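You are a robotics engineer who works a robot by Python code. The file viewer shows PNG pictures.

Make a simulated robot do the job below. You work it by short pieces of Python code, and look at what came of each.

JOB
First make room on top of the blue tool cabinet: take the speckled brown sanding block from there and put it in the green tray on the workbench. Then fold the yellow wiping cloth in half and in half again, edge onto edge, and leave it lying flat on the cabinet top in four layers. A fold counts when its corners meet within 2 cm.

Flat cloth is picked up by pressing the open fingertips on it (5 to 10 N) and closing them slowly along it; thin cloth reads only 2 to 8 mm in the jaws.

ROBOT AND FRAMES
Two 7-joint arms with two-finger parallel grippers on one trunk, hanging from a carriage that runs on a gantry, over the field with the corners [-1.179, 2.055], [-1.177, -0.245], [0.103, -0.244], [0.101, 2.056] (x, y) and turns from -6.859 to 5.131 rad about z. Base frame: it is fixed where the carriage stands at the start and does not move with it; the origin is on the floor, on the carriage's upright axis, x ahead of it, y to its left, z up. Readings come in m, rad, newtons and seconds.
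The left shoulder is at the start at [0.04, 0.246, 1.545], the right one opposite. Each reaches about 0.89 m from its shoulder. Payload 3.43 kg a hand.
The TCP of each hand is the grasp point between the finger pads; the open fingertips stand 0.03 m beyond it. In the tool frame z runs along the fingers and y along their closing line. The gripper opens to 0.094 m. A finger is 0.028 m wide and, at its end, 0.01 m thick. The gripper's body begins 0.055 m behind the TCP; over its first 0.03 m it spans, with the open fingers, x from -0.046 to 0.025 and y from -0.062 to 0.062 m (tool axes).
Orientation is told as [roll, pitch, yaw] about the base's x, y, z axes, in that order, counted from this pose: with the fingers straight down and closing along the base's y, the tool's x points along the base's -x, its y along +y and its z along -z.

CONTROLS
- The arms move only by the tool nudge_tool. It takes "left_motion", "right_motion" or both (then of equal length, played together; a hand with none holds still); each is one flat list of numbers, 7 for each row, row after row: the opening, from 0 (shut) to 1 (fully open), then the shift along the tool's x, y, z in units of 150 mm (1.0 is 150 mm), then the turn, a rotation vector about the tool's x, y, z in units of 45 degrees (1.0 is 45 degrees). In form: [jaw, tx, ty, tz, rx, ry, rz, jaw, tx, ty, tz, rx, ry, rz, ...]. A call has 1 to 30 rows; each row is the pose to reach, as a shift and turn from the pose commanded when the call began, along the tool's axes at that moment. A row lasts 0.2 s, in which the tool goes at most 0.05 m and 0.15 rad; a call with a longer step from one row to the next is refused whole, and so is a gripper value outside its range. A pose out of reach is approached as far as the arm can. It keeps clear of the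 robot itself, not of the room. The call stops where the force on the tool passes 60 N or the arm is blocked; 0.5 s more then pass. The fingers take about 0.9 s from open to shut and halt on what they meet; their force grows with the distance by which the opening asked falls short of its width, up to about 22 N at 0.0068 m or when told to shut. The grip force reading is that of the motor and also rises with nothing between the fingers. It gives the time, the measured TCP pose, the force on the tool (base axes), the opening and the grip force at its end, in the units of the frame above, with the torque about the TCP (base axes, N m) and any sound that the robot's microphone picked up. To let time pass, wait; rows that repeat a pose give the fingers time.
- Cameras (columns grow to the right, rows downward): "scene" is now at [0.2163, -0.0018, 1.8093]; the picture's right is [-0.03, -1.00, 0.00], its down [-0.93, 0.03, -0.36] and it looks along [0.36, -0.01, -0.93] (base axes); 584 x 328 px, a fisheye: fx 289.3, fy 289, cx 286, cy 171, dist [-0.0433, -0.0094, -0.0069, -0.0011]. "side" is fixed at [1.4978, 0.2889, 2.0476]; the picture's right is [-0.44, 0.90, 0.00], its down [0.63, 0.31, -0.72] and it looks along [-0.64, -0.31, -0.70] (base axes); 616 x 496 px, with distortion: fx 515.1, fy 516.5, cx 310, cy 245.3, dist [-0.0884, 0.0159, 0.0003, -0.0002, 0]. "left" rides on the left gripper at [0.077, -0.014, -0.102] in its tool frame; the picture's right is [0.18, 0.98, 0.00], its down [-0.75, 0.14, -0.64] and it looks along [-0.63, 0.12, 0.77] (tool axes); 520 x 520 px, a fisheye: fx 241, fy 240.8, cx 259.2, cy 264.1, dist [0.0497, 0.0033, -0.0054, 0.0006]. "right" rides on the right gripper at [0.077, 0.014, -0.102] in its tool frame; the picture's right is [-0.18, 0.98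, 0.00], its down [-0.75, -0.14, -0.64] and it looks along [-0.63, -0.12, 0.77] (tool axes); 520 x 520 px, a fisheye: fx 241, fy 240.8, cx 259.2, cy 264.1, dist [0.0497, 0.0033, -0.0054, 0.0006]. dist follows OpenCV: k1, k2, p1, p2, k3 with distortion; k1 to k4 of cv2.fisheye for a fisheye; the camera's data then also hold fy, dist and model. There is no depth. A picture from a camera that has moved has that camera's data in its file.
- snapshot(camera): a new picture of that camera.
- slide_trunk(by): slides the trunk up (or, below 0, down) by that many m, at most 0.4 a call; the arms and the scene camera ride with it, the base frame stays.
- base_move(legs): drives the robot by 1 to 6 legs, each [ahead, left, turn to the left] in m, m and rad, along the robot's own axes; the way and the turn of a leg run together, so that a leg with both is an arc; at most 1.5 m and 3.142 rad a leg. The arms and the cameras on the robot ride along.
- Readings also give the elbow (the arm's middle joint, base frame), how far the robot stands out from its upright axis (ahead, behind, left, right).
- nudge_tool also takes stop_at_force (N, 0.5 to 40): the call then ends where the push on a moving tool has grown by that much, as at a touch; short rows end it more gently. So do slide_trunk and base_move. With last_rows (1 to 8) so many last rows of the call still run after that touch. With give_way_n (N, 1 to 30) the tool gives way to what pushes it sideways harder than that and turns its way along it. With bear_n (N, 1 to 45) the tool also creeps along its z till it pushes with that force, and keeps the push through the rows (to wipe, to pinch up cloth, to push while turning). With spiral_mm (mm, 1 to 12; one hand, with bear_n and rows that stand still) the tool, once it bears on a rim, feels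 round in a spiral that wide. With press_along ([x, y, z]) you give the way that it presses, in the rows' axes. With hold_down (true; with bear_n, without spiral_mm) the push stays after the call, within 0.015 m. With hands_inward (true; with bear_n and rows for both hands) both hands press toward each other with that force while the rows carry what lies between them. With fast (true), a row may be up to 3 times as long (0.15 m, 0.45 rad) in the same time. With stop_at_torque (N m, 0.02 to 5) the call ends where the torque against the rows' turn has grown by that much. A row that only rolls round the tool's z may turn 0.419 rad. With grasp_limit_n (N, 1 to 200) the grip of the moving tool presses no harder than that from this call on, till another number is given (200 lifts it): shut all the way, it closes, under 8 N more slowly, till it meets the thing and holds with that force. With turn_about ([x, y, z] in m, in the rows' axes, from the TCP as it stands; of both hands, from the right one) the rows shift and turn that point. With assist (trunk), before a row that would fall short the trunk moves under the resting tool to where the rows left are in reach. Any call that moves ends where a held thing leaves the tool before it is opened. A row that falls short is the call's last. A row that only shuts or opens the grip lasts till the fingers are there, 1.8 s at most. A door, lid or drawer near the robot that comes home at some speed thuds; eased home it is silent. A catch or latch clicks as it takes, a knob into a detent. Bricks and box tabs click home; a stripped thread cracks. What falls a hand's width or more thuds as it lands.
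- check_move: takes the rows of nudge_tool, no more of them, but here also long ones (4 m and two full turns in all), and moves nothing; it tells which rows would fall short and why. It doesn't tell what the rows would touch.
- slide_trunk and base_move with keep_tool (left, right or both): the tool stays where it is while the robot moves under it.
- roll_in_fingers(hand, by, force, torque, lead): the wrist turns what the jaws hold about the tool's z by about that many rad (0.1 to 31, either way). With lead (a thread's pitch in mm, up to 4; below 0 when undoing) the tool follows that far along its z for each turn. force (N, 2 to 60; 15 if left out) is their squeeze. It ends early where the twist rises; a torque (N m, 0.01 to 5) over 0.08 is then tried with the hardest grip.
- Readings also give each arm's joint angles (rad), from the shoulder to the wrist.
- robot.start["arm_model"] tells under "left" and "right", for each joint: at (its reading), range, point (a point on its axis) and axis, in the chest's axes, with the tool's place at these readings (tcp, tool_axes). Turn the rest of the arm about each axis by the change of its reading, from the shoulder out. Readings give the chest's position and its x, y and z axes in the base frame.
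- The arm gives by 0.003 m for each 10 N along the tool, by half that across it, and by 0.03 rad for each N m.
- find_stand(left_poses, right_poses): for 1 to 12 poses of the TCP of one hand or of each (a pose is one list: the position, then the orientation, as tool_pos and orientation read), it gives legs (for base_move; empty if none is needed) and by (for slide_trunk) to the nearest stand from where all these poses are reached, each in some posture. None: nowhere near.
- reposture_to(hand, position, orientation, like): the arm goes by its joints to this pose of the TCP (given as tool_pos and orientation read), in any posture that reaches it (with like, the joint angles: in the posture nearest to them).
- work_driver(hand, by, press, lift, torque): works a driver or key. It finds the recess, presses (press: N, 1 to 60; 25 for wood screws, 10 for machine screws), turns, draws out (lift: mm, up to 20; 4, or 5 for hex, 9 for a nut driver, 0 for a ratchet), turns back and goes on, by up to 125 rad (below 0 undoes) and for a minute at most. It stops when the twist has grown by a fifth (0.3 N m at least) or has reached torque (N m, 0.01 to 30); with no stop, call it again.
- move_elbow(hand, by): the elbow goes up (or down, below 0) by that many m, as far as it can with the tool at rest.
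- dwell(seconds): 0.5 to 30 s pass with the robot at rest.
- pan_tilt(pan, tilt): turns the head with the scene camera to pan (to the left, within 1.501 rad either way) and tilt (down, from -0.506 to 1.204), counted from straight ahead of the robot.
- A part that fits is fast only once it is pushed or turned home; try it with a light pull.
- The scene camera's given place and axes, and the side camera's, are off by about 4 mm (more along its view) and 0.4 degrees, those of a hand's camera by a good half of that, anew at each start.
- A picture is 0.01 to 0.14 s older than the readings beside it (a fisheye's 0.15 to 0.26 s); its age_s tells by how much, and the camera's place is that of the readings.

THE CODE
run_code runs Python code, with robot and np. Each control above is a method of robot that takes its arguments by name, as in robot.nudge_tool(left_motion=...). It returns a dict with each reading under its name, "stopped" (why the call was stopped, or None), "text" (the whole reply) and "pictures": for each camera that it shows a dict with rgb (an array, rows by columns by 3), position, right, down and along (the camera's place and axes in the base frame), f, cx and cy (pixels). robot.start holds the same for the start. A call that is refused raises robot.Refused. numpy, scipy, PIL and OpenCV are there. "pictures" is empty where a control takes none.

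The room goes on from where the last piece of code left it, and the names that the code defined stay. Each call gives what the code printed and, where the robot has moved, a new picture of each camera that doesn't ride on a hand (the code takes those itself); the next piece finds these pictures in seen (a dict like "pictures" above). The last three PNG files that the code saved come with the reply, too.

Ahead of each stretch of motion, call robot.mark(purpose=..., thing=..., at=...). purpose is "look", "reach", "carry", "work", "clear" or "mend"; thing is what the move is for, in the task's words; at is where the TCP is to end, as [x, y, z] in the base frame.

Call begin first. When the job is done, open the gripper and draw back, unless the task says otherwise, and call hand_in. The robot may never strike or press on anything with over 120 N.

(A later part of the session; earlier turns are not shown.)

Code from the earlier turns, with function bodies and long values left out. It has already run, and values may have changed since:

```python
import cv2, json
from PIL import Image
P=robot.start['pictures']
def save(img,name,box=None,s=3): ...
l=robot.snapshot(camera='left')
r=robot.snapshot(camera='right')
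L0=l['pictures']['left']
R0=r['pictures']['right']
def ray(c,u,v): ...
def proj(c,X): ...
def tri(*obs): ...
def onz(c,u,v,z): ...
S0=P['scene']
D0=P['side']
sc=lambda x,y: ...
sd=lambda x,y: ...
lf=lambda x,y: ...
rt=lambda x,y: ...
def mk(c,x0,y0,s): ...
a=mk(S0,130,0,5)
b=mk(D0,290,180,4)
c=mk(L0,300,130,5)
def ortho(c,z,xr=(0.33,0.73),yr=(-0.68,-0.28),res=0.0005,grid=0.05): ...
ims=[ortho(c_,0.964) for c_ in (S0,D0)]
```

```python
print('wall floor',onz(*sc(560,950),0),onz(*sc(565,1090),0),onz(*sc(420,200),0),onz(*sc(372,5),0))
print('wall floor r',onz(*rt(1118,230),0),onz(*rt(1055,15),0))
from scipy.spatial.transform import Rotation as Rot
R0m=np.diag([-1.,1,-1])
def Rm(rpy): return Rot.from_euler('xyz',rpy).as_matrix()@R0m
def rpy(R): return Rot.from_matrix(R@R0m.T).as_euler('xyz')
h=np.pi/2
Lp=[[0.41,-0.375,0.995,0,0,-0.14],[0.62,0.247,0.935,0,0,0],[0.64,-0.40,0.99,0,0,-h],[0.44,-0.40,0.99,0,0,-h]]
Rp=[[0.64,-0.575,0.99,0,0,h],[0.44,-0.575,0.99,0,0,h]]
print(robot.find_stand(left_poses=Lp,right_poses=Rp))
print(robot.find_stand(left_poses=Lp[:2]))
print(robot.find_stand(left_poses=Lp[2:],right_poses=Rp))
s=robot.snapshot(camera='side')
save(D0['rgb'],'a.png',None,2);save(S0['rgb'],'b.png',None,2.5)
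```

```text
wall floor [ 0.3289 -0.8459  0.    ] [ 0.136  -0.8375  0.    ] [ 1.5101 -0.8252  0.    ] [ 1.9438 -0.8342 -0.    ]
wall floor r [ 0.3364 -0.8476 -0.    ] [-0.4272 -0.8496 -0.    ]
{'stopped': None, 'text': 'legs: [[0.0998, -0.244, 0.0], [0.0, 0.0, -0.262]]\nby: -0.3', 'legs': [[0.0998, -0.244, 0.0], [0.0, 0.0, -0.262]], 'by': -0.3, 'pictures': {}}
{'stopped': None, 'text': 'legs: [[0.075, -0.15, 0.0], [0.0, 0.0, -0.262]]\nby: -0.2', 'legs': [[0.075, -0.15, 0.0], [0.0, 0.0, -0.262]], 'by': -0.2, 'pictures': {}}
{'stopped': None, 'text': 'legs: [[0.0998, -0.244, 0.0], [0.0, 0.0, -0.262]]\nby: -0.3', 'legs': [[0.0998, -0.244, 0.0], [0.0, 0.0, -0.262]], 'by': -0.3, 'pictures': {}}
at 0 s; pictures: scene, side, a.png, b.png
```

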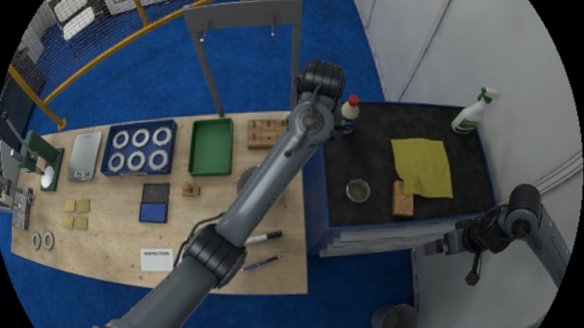

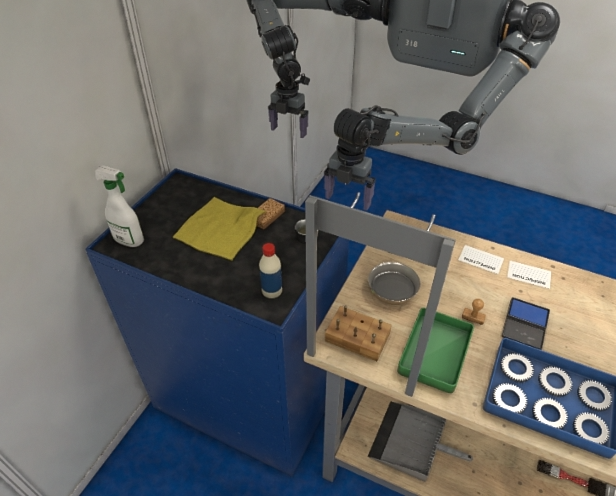

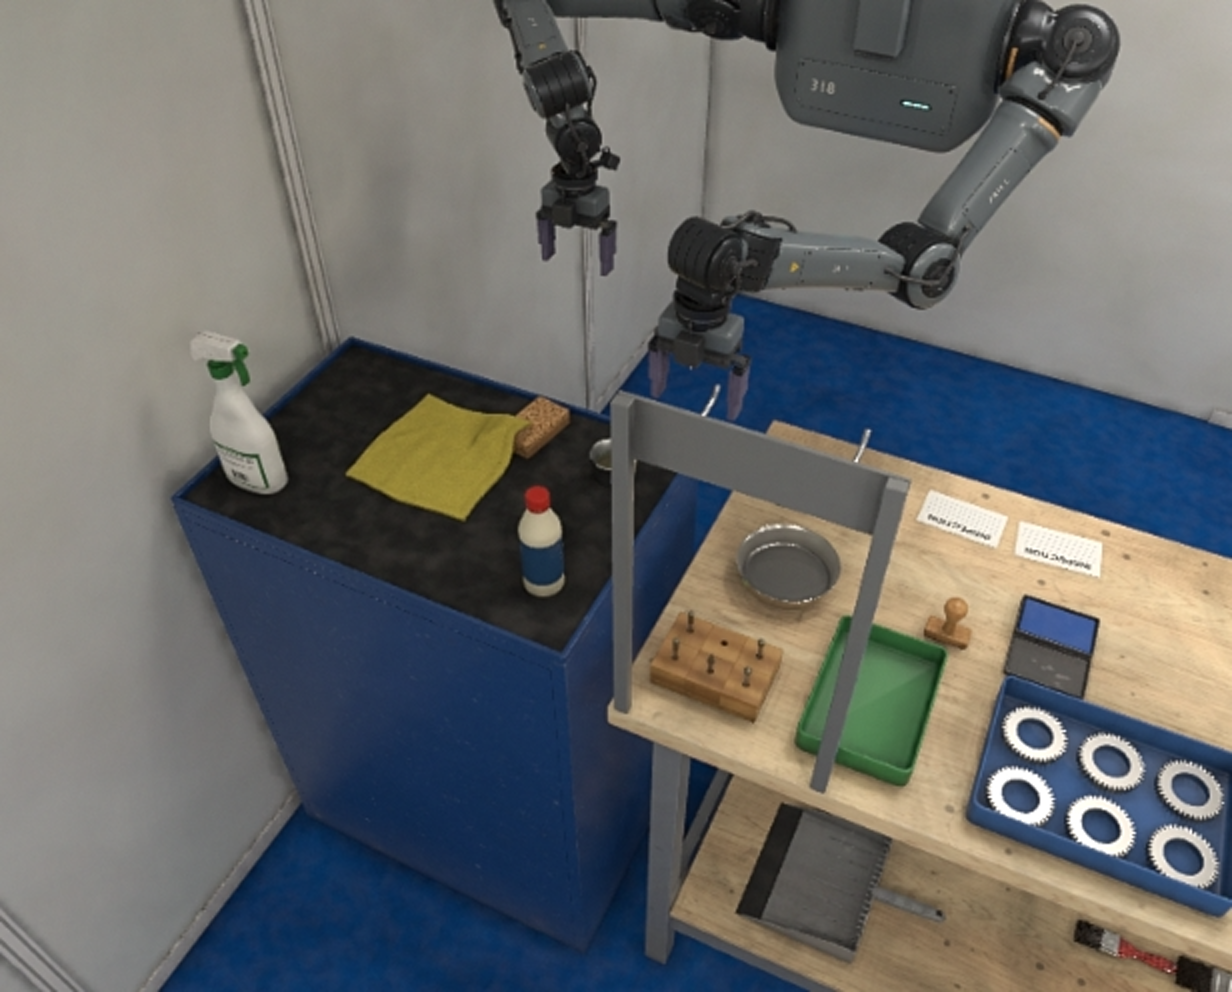

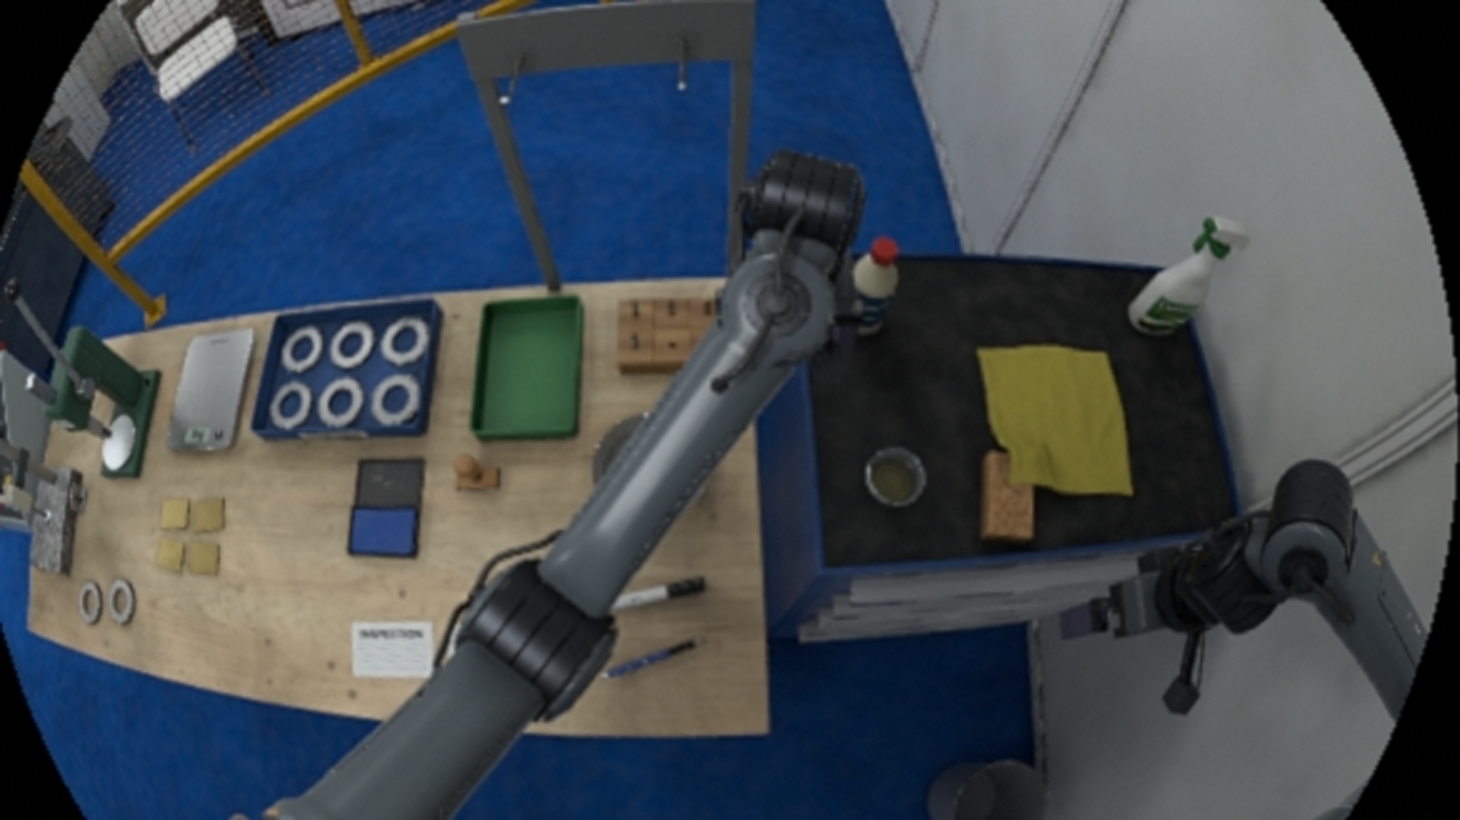

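```python
from scipy.optimize import least_squares
AM=robot.start['arm_model']
def fk(hand,q,stand=(0,0,0,1.544)):
    m=AM[hand];R=np.eye(3);t=np.zeros(3);pts=[]
    for i in range(7):
        p=np.array(m['point'][i]);ax=np.array(m['axis'][i]);ax=ax/np.linalg.norm(ax)
        pts.append(R@p+t)
        Ri=Rot.from_rotvec(ax*(q[i]-m['at'][i])).as_matrix()
        t=R@(p-Ri@p)+t;R=R@Ri
    tcp=R@np.array(m['tcp'])+t;Rt=R@np.array(m['tool_axes']).T
    B=Rot.from_euler('z',stand[2]).as_matrix();o=np.array([stand[0],stand[1],stand[3]])
    return B@tcp+o,B@Rt,np.array(pts)@B.T+o
def ik(hand,pos,R,stand,q0,w=0.01,elb=None):
    rg=np.array(AM[hand]['range']);q0=np.clip(q0,rg[:,0]+.021,rg[:,1]-.021)
    def f(q):
        p,Rt,pts=fk(hand,q,stand)
        r=[p-pos,0.3*Rot.from_matrix(Rt@R.T).as_rotvec(),w*(q-q0)]
        if elb is not None: r.append([0.05*(pts[3][2]-elb)])
        return np.concatenate(r)
    s=least_squares(f,q0,bounds=(rg[:,0]+.02,rg[:,1]-.02),max_nfev=60)
    p,Rt,pts=fk(hand,s.x,stand)
    return s.x,np.linalg.norm(p-pos),np.linalg.norm(Rot.from_matrix(Rt@R.T).as_rotvec()),pts
def RR(yaw,tilt=(0,0,0)): return Rot.from_rotvec(tilt).as_matrix()@Rm([0,0,yaw])
qL=np.array(robot.start['left_joint angles']);qR=np.array(robot.start['right_joint angles'])
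LP=[('blk',[0.41,-0.375,0.995],RR(-.14)),('mid',[0.45,-0.05,1.1],RR(0)),('tray',[0.62,0.247,0.935],RR(0)),('mid',[0.5,-0.1,1.1],RR(-.8)),('far',[0.635,-0.395,0.992],RR(-h)),('top',[0.54,-0.395,1.09],RR(-h,(0,-.3,0))),('near',[0.44,-0.395,0.995],RR(-h,(0,-.6,0))),('f2',[0.49,-0.58,0.995],RR(0))]
RP=[('far',[0.635,-0.58,0.992],RR(h)),('top',[0.54,-0.58,1.09],RR(h,(0,-.3,0))),('near',[0.44,-0.58,0.995],RR(h,(0,-.6,0)))]
np.set_printoptions(precision=3,suppress=True,linewidth=160)
for stand in [(0.1,-0.24,-0.26,1.30),(0.1,-0.18,-0.26,1.30),(0.1,-0.2,-0.15,1.30),(0.1,-0.2,-0.26,1.38)]:
    print(stand)
    for hand,PP,q in (('left',LP,qL),('right',RP,qR)):
        for n,p,R in PP:
            q,e,er,pts=ik(hand,np.array(p),R,stand,q,w=0.003)
            print(' ',hand,n,round(e,3),round(er,3),q.round(2),'elb',pts[3])
```

```text
(0.1, -0.24, -0.26, 1.3)
  left blk 0.043 0.163 [ 0.1  -0.1  -0.79  2.01  0.   -1.99  0.91] elb [ 0.241 -0.08   0.969]
  left mid 0.129 0.246 [-0.26 -0.03  0.11  2.49 -0.   -1.99  0.15] elb [ 0.146 -0.004  0.964]
  left tray 0.006 0.02 [ 0.26  0.26  0.78  1.64 -0.   -1.99 -0.55] elb [0.33  0.067 0.995]
  left mid 0.099 0.324 [-0.18  0.   -0.02  2.49 -0.   -1.99 -0.51] elb [ 0.172 -0.005  0.961]
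  left far 0.005 0.012 [ 0.63 -0.29 -0.37  1.32 -0.01 -1.99 -0.84] elb [ 0.38  -0.17   1.057]
  left top 0.041 0.142 [ 0.51 -0.12 -0.72  1.83 -0.   -1.99 -0.6 ] elb [ 0.364 -0.119  1.02 ]
  left near 0.011 0.04 [ 0.59  0.12 -1.29  2.   -0.   -1.99 -0.06] elb [ 0.395 -0.051  1.022]
  left f2 0.056 0.102 [ 0.64 -0.38 -0.99  1.31  0.74 -1.99  0.59] elb [ 0.352 -0.208  1.065]
  right far 0.068 0.162 [-1.13  2.55  0.82  1.65 -0.89  0.28  0.79] elb [ 0.297 -0.724  1.405]
  right top 0.0 0.0 [-0.94  2.44  0.87  1.99 -0.96  0.08  0.96] elb [ 0.248 -0.742  1.446]
  right near 0.0 0.0 [-1.1   2.08  0.67  2.4  -0.64 -0.64  0.74] elb [ 0.169 -0.81   1.36 ]
(0.1, -0.18, -0.26, 1.3)
  left blk 0.038 0.129 [ 0.22 -0.24 -0.83  1.79  0.   -1.99  0.97] elb [ 0.263 -0.075  0.988]
  left mid 0.121 0.268 [-0.24  0.03 -0.11  2.49 -0.   -1.99  0.38] elb [0.156 0.065 0.963]
  left tray 0.012 0.041 [ 0.21  0.18  0.69  1.75 -0.   -1.99 -0.44] elb [0.312 0.1   0.982]
  left mid 0.091 0.348 [-0.15  0.03 -0.2   2.49 -0.   -1.99 -0.34] elb [0.184 0.056 0.96 ]
  left far 0.0 0.0 [ 0.74 -0.38 -0.39  1.1  -0.   -1.91 -0.77] elb [ 0.389 -0.144  1.091]
  left top 0.031 0.095 [ 0.63 -0.26 -0.76  1.61 -0.   -1.99 -0.53] elb [ 0.375 -0.109  1.053]
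  left near 0.005 0.018 [ 0.64 -0.06 -1.3   1.8   0.   -1.99 -0.05] elb [ 0.39  -0.053  1.035]
  left f2 0.106 0.166 [ 0.62 -0.38 -1.03  1.34  0.7  -1.94  0.67] elb [ 0.347 -0.147  1.062]
  right far 0.055 0.133 [-1.13  2.55  0.75  1.55 -0.88  0.34  0.69] elb [ 0.296 -0.665  1.404]
  right top 0.0 0.0 [-0.89  2.34  0.77  1.93 -0.94  0.12  0.8 ] elb [ 0.22  -0.702  1.441]
  right near 0.0 0.0 [-1.    1.87  0.58  2.32 -0.61 -0.51  0.49] elb [ 0.101 -0.765  1.341]
(0.1, -0.2, -0.15, 1.3)
  left blk 0.037 0.126 [ 0.21 -0.26 -0.88  1.78  0.   -1.99  0.91] elb [ 0.246 -0.084  0.99 ]
  left mid 0.11 0.295 [-0.21  0.03 -0.16  2.49 -0.   -1.99  0.31] elb [0.138 0.049 0.962]
  left tray 0.007 0.021 [ 0.3   0.2   0.56  1.65 -0.   -1.99 -0.44] elb [0.311 0.101 0.994]
  left mid 0.091 0.35 [-0.07  0.02 -0.25  2.41 -0.   -1.99 -0.4 ] elb [0.182 0.035 0.96 ]
  left far 0.014 0.021 [ 0.77 -0.38 -0.65  1.07  0.59 -1.93 -1.26] elb [ 0.384 -0.139  1.096]
  left top 0.027 0.08 [ 0.63 -0.31 -0.8   1.58  0.   -1.99 -0.59] elb [ 0.358 -0.117  1.057]
  left near 0.0 0.0 [ 0.64 -0.09 -1.35  1.8   0.02 -1.99 -0.11] elb [ 0.37  -0.054  1.036]
  left f2 0.115 0.2 [ 0.55 -0.38 -1.09  1.41  0.6  -1.9   0.71] elb [ 0.323 -0.138  1.048]
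  right far 0.024 0.06 [-1.13  2.55  0.69  1.52 -0.9   0.37  0.76] elb [ 0.348 -0.662  1.402]
  right top 0.0 0.0 [-0.79  2.22  0.7   2.05 -0.98  0.07  0.87] elb [ 0.236 -0.73   1.438]
  right near 0.0 0.0 [-0.91  1.66  0.53  2.42 -0.73 -0.6   0.49] elb [ 0.104 -0.79   1.306]
(0.1, -0.2, -0.26, 1.38)
  left blk 0.004 0.015 [ 0.17 -0.17 -0.83  1.76  0.02 -1.99  0.94] elb [ 0.254 -0.07   1.058]
  left mid 0.065 0.166 [-0.34  0.01 -0.04  2.49 -0.   -1.99  0.3 ] elb [0.122 0.052 1.05 ]
  left tray 0.0 0.0 [ 0.2   0.16  0.77  1.58 -0.11 -1.84 -0.41] elb [0.307 0.076 1.06 ]
  left mid 0.056 0.217 [-0.18  0.02 -0.14  2.39 -0.   -1.99 -0.4 ] elb [0.173 0.039 1.041]
  left far 0.0 0.0 [ 0.64 -0.33 -0.36  1.05 -0.16 -1.76 -0.67] elb [ 0.378 -0.143  1.144]
  left top 0.002 0.007 [ 0.52 -0.17 -0.79  1.66 -0.01 -1.99 -0.5 ] elb [ 0.359 -0.097  1.105]
  left near 0.0 0.0 [ 0.61  0.04 -1.42  1.75  0.03 -1.86  0.03] elb [ 0.389 -0.04   1.104]
  left f2 0.076 0.194 [ 0.46 -0.38 -0.86  1.24  0.   -1.66  1.18] elb [ 0.312 -0.155  1.115]
  right far 0.093 0.18 [-1.13  2.55  0.6   1.65 -0.66  0.25  0.78] elb [ 0.295 -0.688  1.48 ]
  right top 0.0 0.0 [-0.99  2.48  0.61  1.93 -0.7   0.01  0.89] elb [ 0.263 -0.7    1.512]
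  right near 0.0 0.0 [-1.13  2.24  0.28  2.22 -0.1  -0.62  0.5 ] elb [ 0.21  -0.754  1.445]
at 0 s; pictures: none, as the robot has not moved
```

```python
import time
def rodr(ax,a):
    K=np.array([[0,-ax[2],ax[1]],[ax[2],0,-ax[0]],[-ax[1],ax[0],0]]);return np.eye(3)+np.sin(a)*K+(1-np.cos(a))*K@K
MM={hd:dict(p=np.array(AM[hd]['point']),a=np.array(AM[hd]['axis'])/np.linalg.norm(AM[hd]['axis'],axis=1)[:,None],q=np.array(AM[hd]['at']),rg=np.array(AM[hd]['range']),tcp=np.array(AM[hd]['tcp']),T=np.array(AM[hd]['tool_axes']).T) for hd in AM}
def fkj(hand,q,stand):
    m=MM[hand];R=rodr((0,0,1),stand[2]);t=np.array([stand[0],stand[1],stand[3]]);pts=np.zeros((7,3));axs=np.zeros((7,3))
    for i in range(7):
        p=m['p'][i];pts[i]=R@p+t;axs[i]=R@m['a'][i]
        Ri=rodr(m['a'][i],q[i]-m['q'][i]);t=R@(p-Ri@p)+t;R=R@Ri
    tcp=R@m['tcp']+t
    return tcp,R@m['T'],pts,np.vstack([np.cross(axs,tcp-pts).T,0.3*axs.T])
def ik2(hand,pos,R,stand,q,marg=0.04,it=40):
    rg=MM[hand]['rg'];lo=rg[:,0]+marg;hi=rg[:,1]-marg;q=np.clip(np.array(q,float),lo,hi)
    for _ in range(it):
        p,Rt,pts,J=fkj(hand,q,stand)
        e=np.r_[pos-p,0.3*cv2.Rodrigues(R@Rt.T)[0].ravel()]
        if np.linalg.norm(e)<3e-4:break
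        free=np.ones(7,bool)
        for k in range(3):
            Jf=J*free;dq=Jf.T@np.linalg.solve(Jf@Jf.T+2e-4*np.eye(6),e)
            bad=((q<=lo+1e-6)&(dq<0))|((q>=hi-1e-6)&(dq>0))
            if not bad.any():break
            free&=~bad
        dq*=min(1,0.4/max(1e-9,np.abs(dq).max()));q=np.clip(q+dq,lo,hi)
    return q,np.linalg.norm(e),pts
rng=np.random.default_rng(0)
def allsol(hand,pos,R,stand,n=25):
    rg=MM[hand]['rg'];out=[]
    for _ in range(n):
        q,e,pts=ik2(hand,np.array(pos),R,stand,rng.uniform(rg[:,0],rg[:,1]))
        if e<1e-3: out.append((q,pts))
    return out
t=time.time()
for stand in [(0.1,-0.2,-0.2,1.40),(0.1,-0.2,-0.2,1.30)]:
    print(stand)
    for hand,PP in (('left',LP),('right',RP)):
        for n,p,R in PP:
            so=allsol(hand,p,R,stand,40);so.sort(key=lambda s:s[1][3][2])
            print(' ',hand,n,len(so))
            for q,pts in so[::max(1,len(so)//3)]: print('      ',q.round(2),pts[3])
print(time.time()-t)
```

```text
(0.1, -0.2, -0.2, 1.4)
  left blk 4
       [ 0.28 -0.14 -1.03  1.67  0.46 -1.97  0.66] [ 0.279 -0.059  1.085]
       [ 1.4  -0.16 -1.84  1.53 -1.32 -0.16 -2.96] [ 0.489 -0.112  1.336]
       [ 1.4  -0.16 -1.84  1.53 -1.32 -0.16 -2.96] [ 0.489 -0.112  1.336]
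       [ 1.82 -0.36 -2.27  1.64 -0.77  0.18 -2.66] [ 0.458 -0.166  1.455]
  left mid 5
       [ 2.19  0.67 -2.46  2.44 -0.92 -0.02 -2.96] [0.463 0.176 1.541]
       [ 2.23  0.62 -2.52  2.44 -0.85 -0.01 -2.95] [0.461 0.164 1.556]
       [-0.91  2.53  0.62  2.44 -0.84 -0.01 -2.95] [0.461 0.163 1.557]
       [-0.91  2.53  0.62  2.44 -0.84 -0.01 -2.95] [0.461 0.163 1.557]
       [-0.91  2.53  0.62  2.44 -0.84 -0.01 -2.95] [0.461 0.163 1.557]
  left tray 19
       [ 0.23  0.16  0.67  1.5  -0.09 -1.78 -0.4 ] [0.299 0.085 1.082]
       [ 0.28  0.41  0.16  1.27  1.39 -1.91 -1.46] [0.329 0.146 1.111]
       [ 1.12 -0.02  1.59  1.27  1.4  -0.42 -2.59] [ 0.493 -0.002  1.253]
       [ 1.08  1.22 -1.56  1.36 -1.1  -0.07  1.89] [0.375 0.31  1.333]
  left mid 6
       [ 1.63  0.74 -1.76  2.19 -1.43 -0.05  2.41] [0.494 0.181 1.411]
       [ 1.65  0.74 -1.78  2.19 -1.41 -0.04  2.42] [0.495 0.181 1.415]
       [ 1.93  0.65 -2.13  2.21 -1.14  0.04  2.46] [0.492 0.16  1.486]
  left far 6
       [ 0.81 -0.36 -0.3   0.72 -0.83 -1.6  -0.08] [ 0.405 -0.142  1.204]
       [ 0.81 -0.36 -0.3   0.72 -0.83 -1.6  -0.08] [ 0.406 -0.142  1.206]
       [ 1.01 -0.34 -0.45  0.44 -1.14 -1.34  0.28] [ 0.439 -0.147  1.257]
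  left top 9
       [ 0.58 -0.16 -0.96  1.58  0.31 -1.94 -0.71] [ 0.365 -0.085  1.134]
       [ 1.63 -0.18 -1.82  1.38 -1.39 -0.18  1.77] [ 0.491 -0.121  1.413]
       [ 1.69 -0.2  -1.88  1.4  -1.33 -0.13  1.8 ] [ 0.488 -0.124  1.428]
  left near 15
       [ 0.37 -0.22 -0.97  1.5  -1.37 -1.95  0.93] [ 0.299 -0.091  1.103]
       [ 0.54 -0.02 -1.33  1.66 -0.37 -1.79  0.29] [ 0.358 -0.039  1.114]
       [ 0.61  0.   -1.47  1.67  0.05 -1.79  0.02] [ 0.375 -0.036  1.124]
  left f2 0
  right far 17
       [ 0.57  0.06 -0.12  1.23  0.47 -1.82 -2.16] [ 0.291 -0.506  1.131]
       [ 1.25  0.47 -1.37  0.91 -1.43 -0.26  0.19] [ 0.36  -0.634  1.305]
       [ 1.69 -0.29  2.42  1.16  0.84  0.4   1.97] [ 0.43  -0.438  1.416]
       [ 1.72  0.34 -2.51  1.18 -0.76  0.44  0.76] [ 0.391 -0.606  1.425]
  right top 27
       [ 0.24 -0.01  0.11  1.99  0.14 -1.94 -2.01] [ 0.198 -0.47   1.078]
       [ 1.14  0.98 -1.16  1.87 -1.43 -0.39  0.58] [ 0.233 -0.748  1.322]
       [ 2.01  0.86 -2.35  1.95 -0.86 -0.11  0.8 ] [ 0.262 -0.732  1.481]
  right near 16
       [-0.16  0.07  0.47  2.13 -1.43 -1.1  -0.66] [ 0.058 -0.48   1.063]
       [ 0.38  1.33 -0.98  2.2  -0.49 -0.7   0.07] [ 0.081 -0.776  1.307]
       [ 1.47  1.31 -2.21  2.21 -0.3  -0.67  0.21] [ 0.133 -0.785  1.37 ]
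       [ 1.78 -0.28  2.53  2.18  0.94 -0.84  1.14] [ 0.428 -0.441  1.443]
(0.1, -0.2, -0.2, 1.3)
  left blk 3
       [ 1.6  -0.13 -1.71  1.67 -1.42  0.01 -2.85] [ 0.498 -0.107  1.304]
       [ 1.6  -0.13 -1.71  1.67 -1.42  0.01 -2.85] [ 0.498 -0.107  1.304]
       [ 1.68 -0.15 -1.79  1.69 -1.32  0.08 -2.82] [ 0.495 -0.111  1.329]
  left mid 0
  left tray 17
       [ 0.97  1.31 -1.12  1.5  -1.43 -0.14  1.91] [0.351 0.327 1.247]
       [ 1.65  1.32 -1.99  1.55 -1.23  0.03  2.  ] [0.362 0.326 1.296]
       [2.04 0.3  2.49 1.66 0.49 0.36 2.96] [0.501 0.09  1.421]
       [2.06 0.33 2.53 1.67 0.43 0.37 2.92] [0.497 0.1   1.426]
  left mid 18
       [ 1.98  0.74 -1.81  2.26 -1.41  0.26  2.47] [0.475 0.185 1.402]
       [ 2.03  0.73 -1.87  2.26 -1.36  0.27  2.48] [0.472 0.183 1.413]
       [-0.9   2.48  1.02  2.28 -1.16  0.32  2.51] [0.454 0.17  1.463]
  left far 4
       [ 1.57 -0.34 -1.83  0.57 -1.43  0.22  1.13] [ 0.463 -0.166  1.291]
       [ 1.59 -0.34 -1.88  0.6  -1.4   0.27  1.16] [ 0.465 -0.165  1.295]
       [ 1.63 -0.33 -2.    0.68 -1.32  0.39  1.24] [ 0.466 -0.162  1.307]
       [ 1.85 -0.36 -2.44  0.96 -0.83  0.73  1.69] [ 0.459 -0.163  1.362]
  left top 6
       [ 1.88 -0.17 -1.78  1.46 -1.42  0.04  1.81] [ 0.48  -0.114  1.394]
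       [ 2.07 -0.22 -1.99  1.52 -1.17  0.24  1.93] [ 0.452 -0.124  1.445]
       [ 2.15 -0.25 -2.08  1.54 -1.06  0.31  1.99] [ 0.437 -0.131  1.464]
  left near 0
  left f2 0
  right far 16
       [ 1.58  0.54 -1.74  1.14 -1.43  0.08  0.41] [ 0.362 -0.654  1.298]
       [ 1.6   0.54 -1.77  1.15 -1.41  0.1   0.42] [ 0.362 -0.654  1.302]
       [ 1.95 -0.3   2.51  1.33  0.83  0.53  1.88] [ 0.416 -0.431  1.398]
       [ 1.96 -0.29  2.53  1.33  0.81  0.54  1.87] [ 0.415 -0.433  1.4  ]
  right top 19
       [ 1.68  1.01 -1.56  1.95 -1.42 -0.11  0.74] [ 0.238 -0.755  1.324]
       [ 1.77  1.01 -1.68  1.96 -1.37 -0.08  0.75] [ 0.236 -0.754  1.338]
       [-0.8   2.33  0.67  2.01 -0.9   0.1   0.89] [ 0.234 -0.716  1.454]
       [-0.64  2.53  0.38  2.04 -0.62  0.18  0.99] [ 0.242 -0.67   1.51 ]
  right near 24
       [-0.06  0.33 -0.17  2.36  1.41 -1.84 -2.79] [ 0.081 -0.556  0.977]
       [ 1.11  1.45 -1.43  2.38 -0.85 -0.61  0.47] [ 0.091 -0.788  1.272]
       [ 2.12  1.36 -2.53  2.39 -0.68 -0.58  0.52] [ 0.112 -0.788  1.325]
16.81257152557373
at 0 s; pictures: none, as the robot has not moved
```

```python
def ikm(hand,pos,R,stand,q,it=60):
    # IK with null-space centring
    rg=MM[hand]['rg'];q=np.clip(np.array(q,float),rg[:,0]+.02,rg[:,1]-.02)
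    for _ in range(it):
        p,Rt,pts,J=fkj(hand,q,stand)
        e=np.r_[pos-p,0.3*cv2.Rodrigues(R@Rt.T)[0].ravel()]
        a=q-rg[:,0];b=rg[:,1]-q
        W=np.minimum(1,np.minimum(a,b)/0.15+0.05)
        Jw=J*W;Ji=(Jw.T@np.linalg.inv(Jw@Jw.T+1e-4*np.eye(6)))*W[:,None]
        g=0.15*(np.exp(-a/.15)-np.exp(-b/.15))*(1 if _<it-8 else 0)
        dq=Ji@e+(np.eye(7)-Ji@J)@g
        dq*=min(1,0.3/max(1e-9,np.abs(dq).max()));q=np.clip(q+dq,rg[:,0]+.005,rg[:,1]-.005)
    p,Rt,pts,J=fkj(hand,q,stand);e=np.r_[pos-p,0.3*cv2.Rodrigues(R@Rt.T)[0].ravel()]
    return q,np.linalg.norm(e),min((q-rg[:,0]).min(),(rg[:,1]-q).min()),pts
def ev(hand,PP,stand,q):
    E=0;M=9;Y=9
    for n,p,R in PP:
        q,e,m,pts=ikm(hand,np.array(p),R,stand,q,35);E=max(E,e);M=min(M,m);Y=min(Y,pts[3][1])
    return '%s m%.2f y%.2f'%('ok' if E<.002 else 'NO',M,Y)
LF=LP[4:7]
for st in [(0.1,y,hd,z) for y in(-0.24,-0.18) for hd in(-0.3,-0.45,-0.6) for z in(1.36,1.40,1.44)]:
    print(st,'Ldown',ev('left',LF,st,[.6,-.1,-.4,1.2,0,-1.8,-.7]),'| Lout',ev('left',LF,st,[1.7,.1,-2,1.2,-1.1,.1,1.6]),'| Rdown',ev('right',RP,st,[.57,.06,-.12,1.2,.4,-1.8,-2.1]),'| Rout',ev('right',RP,st,[1.7,.4,-2.2,1.2,-1,.3,.6]))
print('spray base',onz(*sd(235,428),.962),onz(*sd(295,400),.962),onz(*sc(765,345),.962),onz(*sc(815,372),.962),onz(*sc(860,362),.962))
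print('spray neck',tri(sc(925,195),sd(163,180)))
```

```text
(0.1, -0.24, -0.3, 1.36) Ldown NO m0.00 y-0.16 | Lout ok m0.01 y-0.24 | Rdown NO m0.00 y-0.53 | Rout ok m0.25 y-0.82
(0.1, -0.24, -0.3, 1.4) Ldown ok m0.01 y-0.16 | Lout ok m0.01 y-0.24 | Rdown ok m0.08 y-0.53 | Rout ok m0.33 y-0.81
(0.1, -0.24, -0.3, 1.44) Ldown ok m0.10 y-0.15 | Lout ok m0.01 y-0.23 | Rdown ok m0.18 y-0.52 | Rout ok m0.40 y-0.81
(0.1, -0.24, -0.45, 1.36) Ldown NO m0.00 y-0.16 | Lout ok m0.08 y-0.29 | Rdown ok m0.03 y-0.52 | Rout ok m0.33 y-0.80
(0.1, -0.24, -0.45, 1.4) Ldown NO m0.00 y-0.15 | Lout ok m0.08 y-0.29 | Rdown ok m0.12 y-0.52 | Rout ok m0.28 y-0.80
(0.1, -0.24, -0.45, 1.44) Ldown ok m0.06 y-0.15 | Lout ok m0.09 y-0.29 | Rdown ok m0.18 y-0.51 | Rout ok m0.16 y-0.79
(0.1, -0.24, -0.6, 1.36) Ldown NO m0.00 y-0.16 | Lout ok m0.13 y-0.33 | Rdown ok m0.07 y-0.52 | Rout NO m0.00 y-0.78
(0.1, -0.24, -0.6, 1.4) Ldown NO m0.00 y-0.15 | Lout ok m0.12 y-0.33 | Rdown ok m0.09 y-0.53 | Rout NO m0.00 y-0.78
(0.1, -0.24, -0.6, 1.44) Ldown ok m0.02 y-0.15 | Lout ok m0.12 y-0.33 | Rdown ok m0.06 y-0.53 | Rout NO m0.00 y-0.77
(0.1, -0.18, -0.3, 1.36) Ldown NO m0.00 y-0.14 | Lout NO m0.00 y-0.20 | Rdown NO m0.00 y-0.49 | Rout ok m0.32 y-0.77
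(0.1, -0.18, -0.3, 1.4) Ldown ok m0.06 y-0.13 | Lout NO m0.00 y-0.19 | Rdown NO m0.00 y-0.49 | Rout ok m0.38 y-0.76
(0.1, -0.18, -0.3, 1.44) Ldown ok m0.09 y-0.13 | Lout NO m0.00 y-0.19 | Rdown ok m0.19 y-0.48 | Rout ok m0.38 y-0.76
(0.1, -0.18, -0.45, 1.36) Ldown NO m0.00 y-0.14 | Lout ok m0.01 y-0.24 | Rdown ok m0.05 y-0.49 | Rout ok m0.26 y-0.75
(0.1, -0.18, -0.45, 1.4) Ldown ok m0.00 y-0.13 | Lout ok m0.01 y-0.24 | Rdown NO m0.00 y-0.48 | Rout ok m0.15 y-0.75
(0.1, -0.18, -0.45, 1.44) Ldown ok m0.09 y-0.13 | Lout ok m0.01 y-0.23 | Rdown ok m0.23 y-0.48 | Rout NO m0.00 y-0.74
(0.1, -0.18, -0.6, 1.36) Ldown NO m0.00 y-0.14 | Lout ok m0.10 y-0.28 | Rdown ok m0.03 y-0.48 | Rout NO m0.00 y-0.73
(0.1, -0.18, -0.6, 1.4) Ldown NO m0.00 y-0.13 | Lout ok m0.09 y-0.28 | Rdown ok m0.12 y-0.49 | Rout NO m0.00 y-0.73
(0.1, -0.18, -0.6, 1.44) Ldown ok m0.05 y-0.13 | Lout ok m0.10 y-0.28 | Rdown NO m0.11 y-0.49 | Rout NO m0.00 y-0.72
spray base [ 0.743 -0.693  0.962] [ 0.698 -0.671  0.962] [ 0.704 -0.669  0.962] [ 0.681 -0.715  0.962] [ 0.692 -0.77   0.962]
spray neck (array([ 0.716, -0.714,  1.169]), [0.0039, 0.0039])
at 0 s; pictures: none, as the robot has not moved
```

```python
BP=[('pre',[0.41,-0.375,1.07],RR(-.14)),('blk',[0.41,-0.375,0.995],RR(-.14)),('out',[0.39,-0.325,1.01],RR(-.14)),('up',[0.42,-0.30,1.06],RR(-.14)),('m1',[0.5,-0.2,1.06],RR(-.1)),('m2',[0.58,-0.03,1.05],RR(0)),('m3',[0.62,0.15,1.03],RR(0)),('m4',[0.625,0.247,1.0],RR(0)),('tray',[0.625,0.247,0.93],RR(0))]
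for st in [(0.1,-0.16,-0.3,1.44),(0.1,-0.16,-0.25,1.43),(0.1,-0.16,-0.3,1.46)]:
    print(st,'Ldown',ev('left',LF,st,[.6,-.1,-.4,1.2,0,-1.8,-.7]),'| Rdown',ev('right',RP,st,[.57,.06,-.12,1.2,.4,-1.8,-2.1]),'| Rout',ev('right',RP,st,[1.7,.4,-2.2,1.2,-1,.3,.6]))
    q=qL
    for n,p,R in BP:
        q,e,m,pts=ikm('left',np.array(p),R,st,q);print('   ',n,round(e,4),round(m,2),q.round(2),pts[3])
    print('  start hands',fkj('left',qL,st)[0],fkj('right',qR,st)[0],fkj('right',qR,st)[2][3])
```

```text
(0.1, -0.16, -0.3, 1.44) Ldown ok m0.07 y-0.12 | Rdown ok m0.19 y-0.47 | Rout ok m0.36 y-0.74
    pre 0.0061 0.0 [ 0.23 -0.25 -0.82  1.68 -0.   -2.    1.  ] [ 0.27  -0.066  1.131]
    blk 0.0 0.18 [ 0.21 -0.2  -0.86  1.55  0.12 -1.83  0.92] [ 0.267 -0.048  1.123]
    out 0.0 0.09 [ 0.12 -0.08 -0.88  1.78  0.11 -1.91  0.93] [ 0.252 -0.003  1.109]
    up 0.0163 0.0 [ 0.11 -0.11 -0.74  1.89 -0.   -2.    0.91] [ 0.253 -0.009  1.11 ]
    m1 0.0215 0.0 [ 0.07 -0.03 -0.44  1.99 -0.   -2.    0.64] [0.253 0.025 1.105]
    m2 0.0138 0.0 [ 0.04  0.    0.05  2.01 -0.   -2.    0.25] [0.253 0.053 1.103]
    m3 0.0 0.04 [ 0.11  0.06  0.5   1.85  0.01 -1.97 -0.21] [0.283 0.079 1.108]
    m4 0.0 0.14 [ 0.15  0.13  0.7   1.67  0.01 -1.87 -0.42] [0.301 0.104 1.114]
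    tray 0.0 0.33 [ 0.13  0.12  0.7   1.5   0.02 -1.68 -0.43] [0.294 0.1   1.112]
  start hands [ 0.585 -0.384  1.127] [ 0.225 -0.607  1.093] [-0.028 -0.731  1.397]
(0.1, -0.16, -0.25, 1.43) Ldown ok m0.02 y-0.13 | Rdown NO m0.00 y-0.47 | Rout ok m0.39 y-0.74
    pre 0.0106 0.0 [ 0.25 -0.29 -0.84  1.66 -0.   -2.    0.99] [ 0.265 -0.07   1.126]
    blk 0.0 0.16 [ 0.22 -0.23 -0.9   1.53  0.14 -1.85  0.89] [ 0.263 -0.051  1.118]
    out 0.0 0.07 [ 0.13 -0.12 -0.9   1.76  0.08 -1.93  0.93] [ 0.245 -0.008  1.102]
    up 0.0227 0.0 [ 0.14 -0.14 -0.77  1.87 -0.   -2.    0.89] [ 0.249 -0.014  1.104]
    m1 0.0286 0.0 [ 0.11 -0.06 -0.48  1.96 -0.   -2.    0.63] [0.253 0.021 1.097]
    m2 0.0212 0.0 [ 0.08 -0.   -0.    1.98 -0.   -2.    0.25] [0.257 0.054 1.095]
    m3 0.0 0.01 [ 0.15  0.07  0.44  1.83  0.   -1.99 -0.19] [0.284 0.085 1.101]
    m4 0.0 0.12 [ 0.18  0.14  0.63  1.66  0.01 -1.89 -0.4 ] [0.299 0.111 1.107]
    tray 0.0 0.31 [ 0.16  0.12  0.63  1.5   0.02 -1.7  -0.41] [0.291 0.107 1.104]
  start hands [ 0.596 -0.359  1.117] [ 0.247 -0.6    1.083] [ 0.001 -0.737  1.387]
(0.1, -0.16, -0.3, 1.46) Ldown ok m0.07 y-0.13 | Rdown ok m0.24 y-0.47 | Rout ok m0.35 y-0.74
    pre 0.0 0.04 [ 0.22 -0.23 -0.83  1.65  0.04 -1.97  0.98] [ 0.27  -0.06   1.148]
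    blk 0.0 0.21 [ 0.2  -0.19 -0.86  1.5   0.12 -1.78  0.92] [ 0.265 -0.046  1.142]
    out 0.0 0.15 [ 0.11 -0.07 -0.9   1.73  0.16 -1.86  0.9 ] [0.252 0.001 1.128]
    up 0.0 0.01 [ 0.1  -0.09 -0.75  1.86  0.   -2.    0.91] [ 0.25  -0.004  1.129]
    m1 0.0035 0.0 [ 0.05 -0.02 -0.44  1.95 -0.   -2.    0.64] [0.249 0.029 1.124]
    m2 0.0 0.02 [ 0.02  0.    0.05  1.97  0.01 -1.99  0.24] [0.248 0.055 1.122]
    m3 0.0 0.09 [ 0.09  0.06  0.49  1.81  0.03 -1.92 -0.23] [0.277 0.08  1.127]
    m4 0.0 0.19 [ 0.14  0.13  0.7   1.62  0.03 -1.81 -0.43] [0.297 0.103 1.133]
    tray 0.0 0.38 [ 0.13  0.12  0.7   1.45  0.03 -1.62 -0.44] [0.294 0.1   1.132]
  start hands [ 0.585 -0.384  1.147] [ 0.225 -0.607  1.113] [-0.028 -0.731  1.417]
at 0 s; pictures: none, as the robot has not moved
```

```python
def show(r,keys=None):
    for k in ['stopped','time_s','left_tool_pos','left_orientation','left_force','left_gripper_width','left_grip_force','left_joint angles','left_elbow','right_tool_pos','right_orientation','right_force','right_gripper_width','right_grip_force','right_joint angles','right_elbow','robot x, y, heading','chest position']:
        if k in r and (keys is None or not k.startswith(keys)): print(k,r[k])
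robot.mark(purpose='reach',thing='sanding block',at=[0.41,-0.375,0.995])
th=-0.3;d=np.array([0.096,-0.157]);v=rodr((0,0,1),-th/2)[:2,:2]@d/np.sinc(th/2/np.pi)
r=robot.base_move(legs=[[float(v[0]),float(v[1]),th]]);print(r['text'])
if not r['stopped']:
    r=robot.slide_trunk(by=-0.07);show(r)
L1=robot.snapshot(camera='left')['pictures']['left'];R1=robot.snapshot(camera='right')['pictures']['right']
save(np.hstack([L1['rgb'],R1['rgb']]),'c.png',None,1.6)
```

```text
time_s: 1.8
left_tool_pos: [0.585, -0.3769, 1.2331]
left_orientation: [0.001, -0.002, -0.291]
left_force: [0.2, -0.4, -0.4]
left_torque: [0.0, -0.01, 0.0]
left_gripper_width: 0.094
left_grip_force: 0.2
left_joint angles: [0.654, -0.305, -0.606, 1.276, 0.37, -2.002, 0.316]
left_elbow: [0.3767, -0.1087, 1.31]
right_tool_pos: [0.2261, -0.6023, 1.1976]
right_orientation: [0.0, 0.0, -0.292]
right_force: [-0.7, 0.3, 0.2]
right_torque: [0.0, -0.03, -0.01]
right_gripper_width: 0.0942
right_grip_force: 0.1
right_joint angles: [-0.588, 1.447, 0.316, 2.403, -1.461, -0.274, 2.334]
right_elbow: [-0.0259, -0.7301, 1.5022]
trunk travel left (down, up): [-0.698, 0.083]
robot x, y, heading: [0.0975, -0.1559, -0.294]
stands out: [0.579, 0.094, 0.318, 0.659]
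chest position: [0.0978, -0.1572, 1.5454]
chest axes: [[0.9579, -0.287, 0.0], [0.287, 0.9579, -0.0001], [0.0, 0.0001, 1.0]]
head pan, tilt: [-0.031, 1.201]
stopped None
time_s 3.2
left_tool_pos [0.5851, -0.3776, 1.1628]
left_orientation [0.001, -0.002, -0.291]
left_force [-0.2, -0.3, 0.0]
left_gripper_width 0.094
left_grip_force 0.1
left_joint angles [0.654, -0.307, -0.604, 1.278, 0.363, -2.002, 0.321]
left_elbow [0.378, -0.1063, 1.239]
right_tool_pos [0.2259, -0.604, 1.1278]
right_orientation [0.0, 0.0, -0.292]
right_force [-0.6, -0.3, -0.2]
right_gripper_width 0.0942
right_grip_force 0.1
right_joint angles [-0.578, 1.44, 0.309, 2.403, -1.468, -0.274, 2.334]
right_elbow [-0.0251, -0.7281, 1.4306]
robot x, y, heading [0.0989, -0.1565, -0.293]
chest position [0.0983, -0.1582, 1.476]
at 3 s; pictures: scene, side, c.png
```

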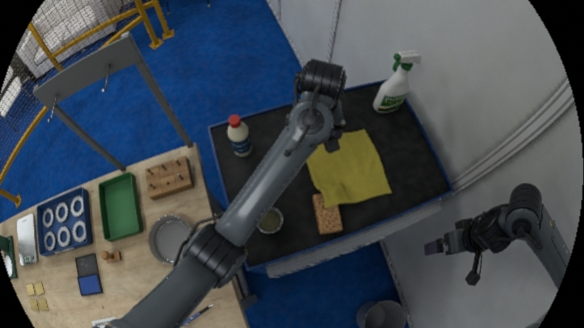

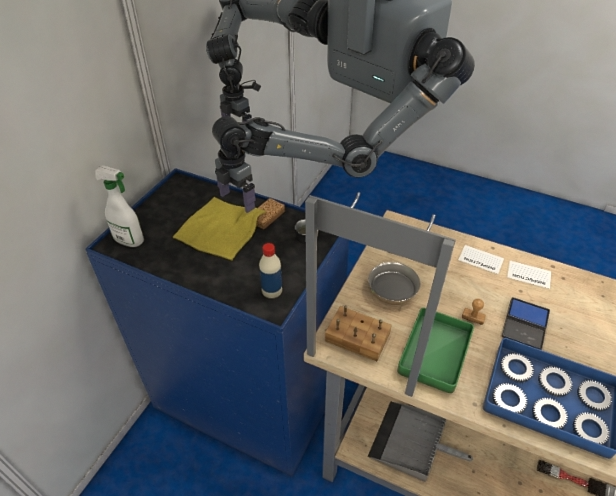

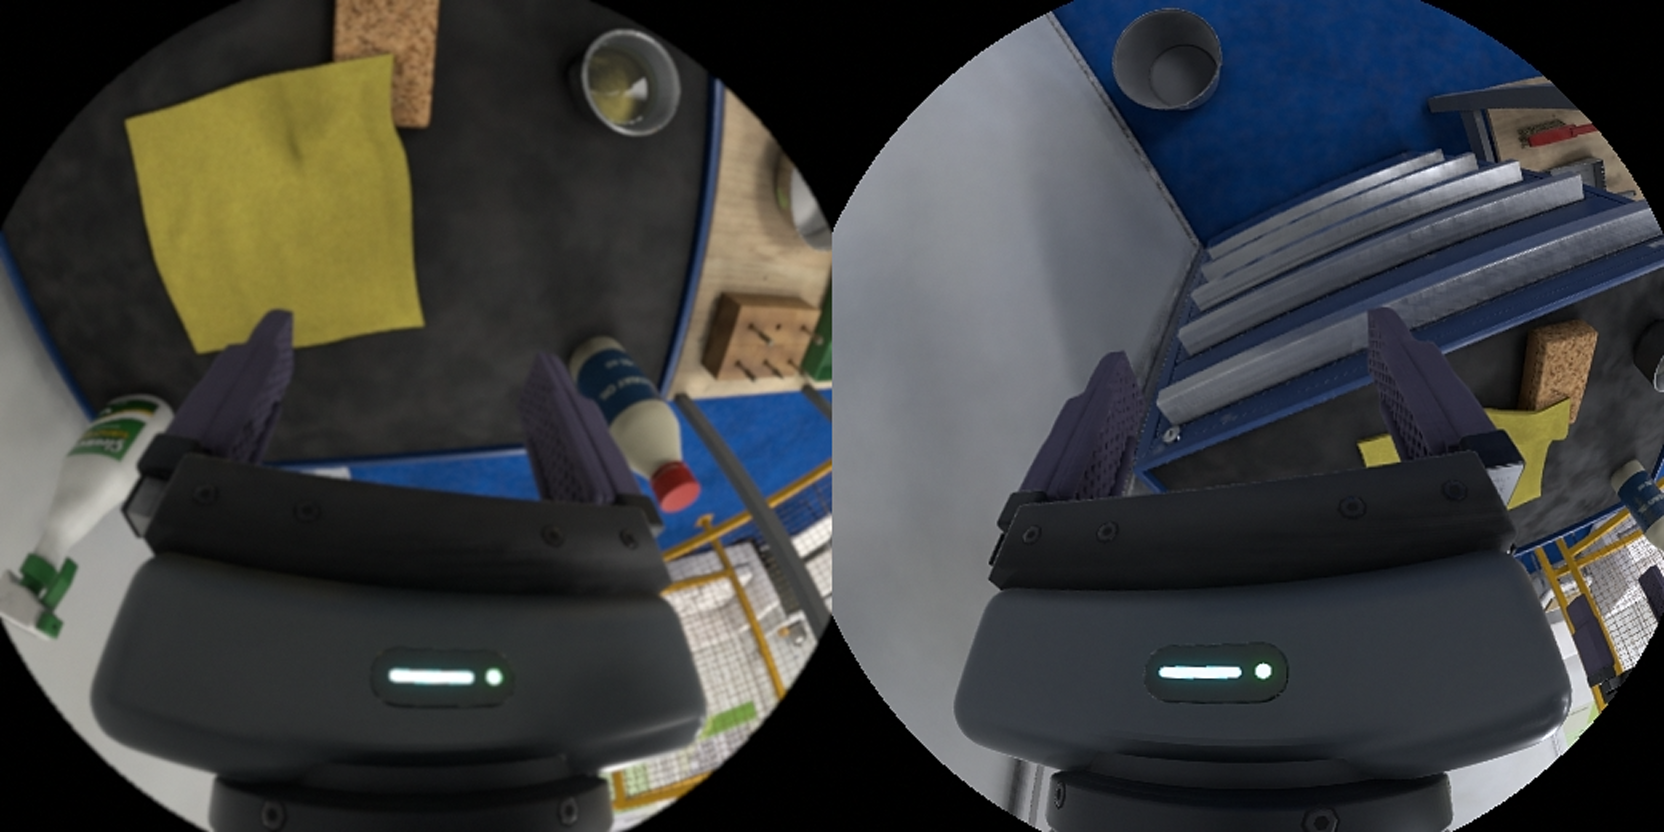

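```python
from scipy.spatial.transform import Slerp
from scipy.interpolate import PchipInterpolator
ST={'r':r}
def cur(hand):
    r=ST['r'];return np.array(r[hand+'_tool_pos']),Rm(r[hand+'_orientation'])
def rows(p0,R0,poses):
    out=[]
    for j,p,R in poses:
        out+=[float(np.clip(j/0.094,0,1))]+list(R0.T@(np.array(p)-p0)/0.15)+list(Rot.from_matrix(R0.T@R).as_rotvec()/(np.pi/4))
    return [float(x) for x in out]
def path(p0,R0,j0,way,n=None,step=0.035,rstep=0.12,ease=True):
    # smooth path through (jaw,pos,R) waypoints
    Pp=np.array([p0]+[w[1] for w in way],float);Rs=Rot.from_matrix([R0]+[w[2] for w in way]);Js=[j0]+[w[0] for w in way]
    dl=np.maximum(np.linalg.norm(np.diff(Pp,axis=0),axis=1)/step,(Rs[:-1].inv()*Rs[1:]).magnitude()/rstep)+1e-6
    s=np.r_[0,np.cumsum(dl)]
    if n is None: n=int(np.ceil(s[-1]*(1.2 if ease else 1)))
    u=np.linspace(0,1,n+1)[1:]
    if ease: u=u-0.5*np.sin(2*np.pi*u)/(2*np.pi)*0.6
    u=np.clip(u*s[-1],0,s[-1])
    f=PchipInterpolator(s,Pp);sl=Slerp(s,Rs)
    return [(float(np.interp(x,s,Js)),f(x),sl(x).as_matrix()) for x in u]
def go(left=None,right=None,check=False,**kw):
    a={}
    for hd,ps in(('left',left),('right',right)):
        if ps is not None: a[hd+'_motion']=rows(*cur(hd),ps)
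    if check: return robot.check_move(**a)['text']
    r=robot.nudge_tool(**a,**kw);ST['r']=r;return r
def snap(n): return robot.snapshot(camera=n)['pictures'][n]
lf1=mk(L1,0,0,1.6)
print('far left',tri(sc(455,397),sd(650,481),lf(140,313),lf1(424,326)))
print('far right',tri(sc(714,404),sd(411,387),lf(19,304),lf1(197,353)))
print('near right',tri(sc(766,690),sd(579,227),lf1(125,120)))
print('near left',tri(sc(519,667),sd(782,287),rt(1297,431),lf(105,133),lf1(392,55)))
ps=path(*cur('left'),0.094,[(0.094,[0.46,-0.374,1.10],RR(-.17)),(0.094,[0.412,-0.374,1.05],RR(-.14))])
print(len(ps),go(left=ps,check=True))
```

```text
far left (array([ 0.653, -0.378,  0.964]), [0.0013, 0.0012, 0.0007, 0.0003])
far right (array([ 0.649, -0.598,  0.966]), [0.0007, 0.0018, 0.0017, 0.0006])
near right (array([ 0.427, -0.589,  0.964]), [0.0001, 0.0007, 0.0008])
near left (array([ 0.448, -0.376,  0.994]), [0.0014, 0.0029, 0.0037, 0.0011, 0.0021])
8 left hand would fall short: row 1, 2, 3, 4, 5, 6, 7, 8 (row 1: the arm would meet the robot's body; short by 0.012 m and 0.017 rad; another posture of the arm reaches the last pose; with assist the robot looks for a place from which the rows are in reach)
at 3 s; pictures: scene, side
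```

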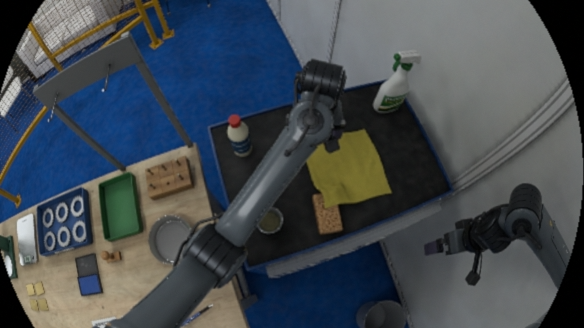

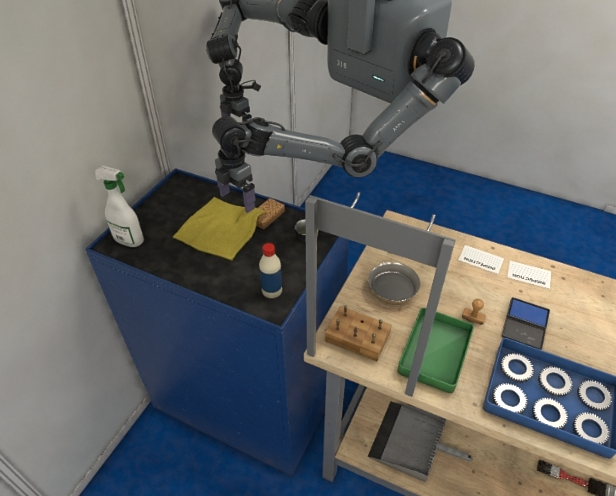

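```python
def chk(hand,way,**k):
    ps=path(*cur(hand),0.094,[(0.094,p,R) for p,R in way],**k)
    return len(ps),go(check=True,**{hand:ps})
for way in [ [([0.585,-0.377,1.06],RR(-.29))],
 [([0.56,-0.377,1.06],RR(-.29)),([0.412,-0.374,1.04],RR(-.14))],
 [([0.56,-0.33,1.08],RR(-.29)),([0.412,-0.33,1.04],RR(-.14))],
 [([0.56,-0.3,1.08],RR(-.29)),([0.412,-0.28,1.04],RR(-.14))],
 [([0.635,-0.395,0.992],RR(-h))],
 [([0.635,-0.395,0.992],RR(-h)),([0.54,-0.395,1.09],RR(-h,(0,-.3,0))),([0.44,-0.395,0.995],RR(-h,(0,-.6,0)))],
 [([0.56,-0.377,1.06],RR(-.29)),([0.412,-0.374,1.04],RR(-.14,(0,-.3,0)))],
 [([0.58,-0.2,1.16],RR(-.29)),([0.6,0.1,1.05],RR(0)),([0.625,0.247,1.0],RR(0)),([0.625,0.247,0.93],RR(0))],
 ]:
    print(way[-1][0],chk('left',way))
for way in [[([0.3,-0.5,1.1],RR(-.2)),([0.412,-0.374,1.05],RR(-.14)),([0.412,-0.374,0.995],RR(-.14))],
  [([0.45,-0.58,1.1],RR(.6)),([0.635,-0.58,1.03],RR(h)),([0.635,-0.58,0.99],RR(h))],
  [([0.45,-0.58,1.1],RR(.6)),([0.635,-0.58,1.0],RR(h)),([0.54,-0.58,1.09],RR(h,(0,-.3,0))),([0.44,-0.58,0.995],RR(h,(0,-.6,0)))]]:
    print('R',way[-1][0],chk('right',way,ease=False))
```

```text
[0.585, -0.377, 1.06] (4, "left hand would fall short: row 2, 3, 4 (row 2: the arm would meet the robot's body; short by 0.02 m and 0.0 rad; another posture of the arm reaches the last pose; with assist the robot looks for a place from which the rows are in reach)")
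[0.412, -0.374, 1.04] (9, "left hand would fall short: row 1, 2, 3, 4, 5, 6, 7, 8 (row 1: the arm would meet the robot's body; short by 0.003 m and 0.0 rad; another posture of the arm reaches the last pose; with assist the robot looks for a place from which the rows are in reach)")
[0.412, -0.33, 1.04] (9, 'every row is in reach')
[0.412, -0.28, 1.04] (10, 'every row is in reach')
[0.635, -0.395, 0.992] (13, "left hand would fall short: row 1, 2, 3, 4, 5, 6, 7, 8, 9, 10, 11, 12, 13 (row 1: the arm would meet the robot's body; short by 0.008 m and 0.07 rad; another posture of the arm reaches the last pose; with assist the robot looks for a place from which the rows are in reach)")
[0.44, -0.395, 0.995] (23, "left hand would fall short: row 1, 2, 3, 4, 5, 6, 7, 8, 9, 10, 11, 12, 13, 14, 15, 16, 17, 18, 19, 20, 21, 22, 23 (row 1: the arm would meet the robot's body; short by 0.024 m and 0.07 rad; another posture of the arm reaches the last pose; with assist the robot looks for a place from which the rows are in reach)")
[0.412, -0.374, 1.04] (9, "left hand would fall short: row 1, 2, 3, 4, 5 (row 1: the arm would meet the robot's body; short by 0.003 m and 0.0 rad; another posture of the arm reaches the last pose; with assist the robot looks for a place from which the rows are in reach)")
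[0.625, 0.247, 0.93] (25, "left hand would fall short: row 1, 2, 3, 4, 5, 6, 7, 8, 9, 10, 11, 12, 13, 14, 15, 16, 17, 18, 19, 20, 21, 22, 23, 24, 25 (row 1: the arm would meet the robot's body; short by 0.014 m and 0.0 rad; another posture of the arm reaches the last pose; with assist the robot looks for a place from which the rows are in reach)")
R [0.412, -0.374, 0.995] (11, 'right hand would fall short: row 6, 7, 8, 9, 10, 11 (row 6: joint 1, 2 at its end (1 is at the shoulder); short by 0.033 m and 0.017 rad; another posture of the arm reaches the last pose; with assist the robot looks for a place from which the rows are in reach)')
R [0.635, -0.58, 0.99] (17, 'right hand would fall short: row 9, 10, 11, 12, 13, 14, 15, 16, 17 (row 9: joint 1, 2 at its end (1 is at the shoulder); short by 0.015 m and 0.052 rad; another posture of the arm reaches the last pose; with assist the robot looks for a place from which the rows are in reach)')
R [0.44, -0.58, 0.995] (24, 'right hand would fall short: row 9, 10, 11, 12, 13, 14, 15, 16, 17, 18, 19, 20, 23, 24 (row 9: joint 1, 2 at its end (1 is at the shoulder); short by 0.016 m and 0.052 rad; another posture of the arm reaches the last pose; with assist the robot looks for a place from which the rows are in reach)')
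at 3 s; pictures: scene, side
```

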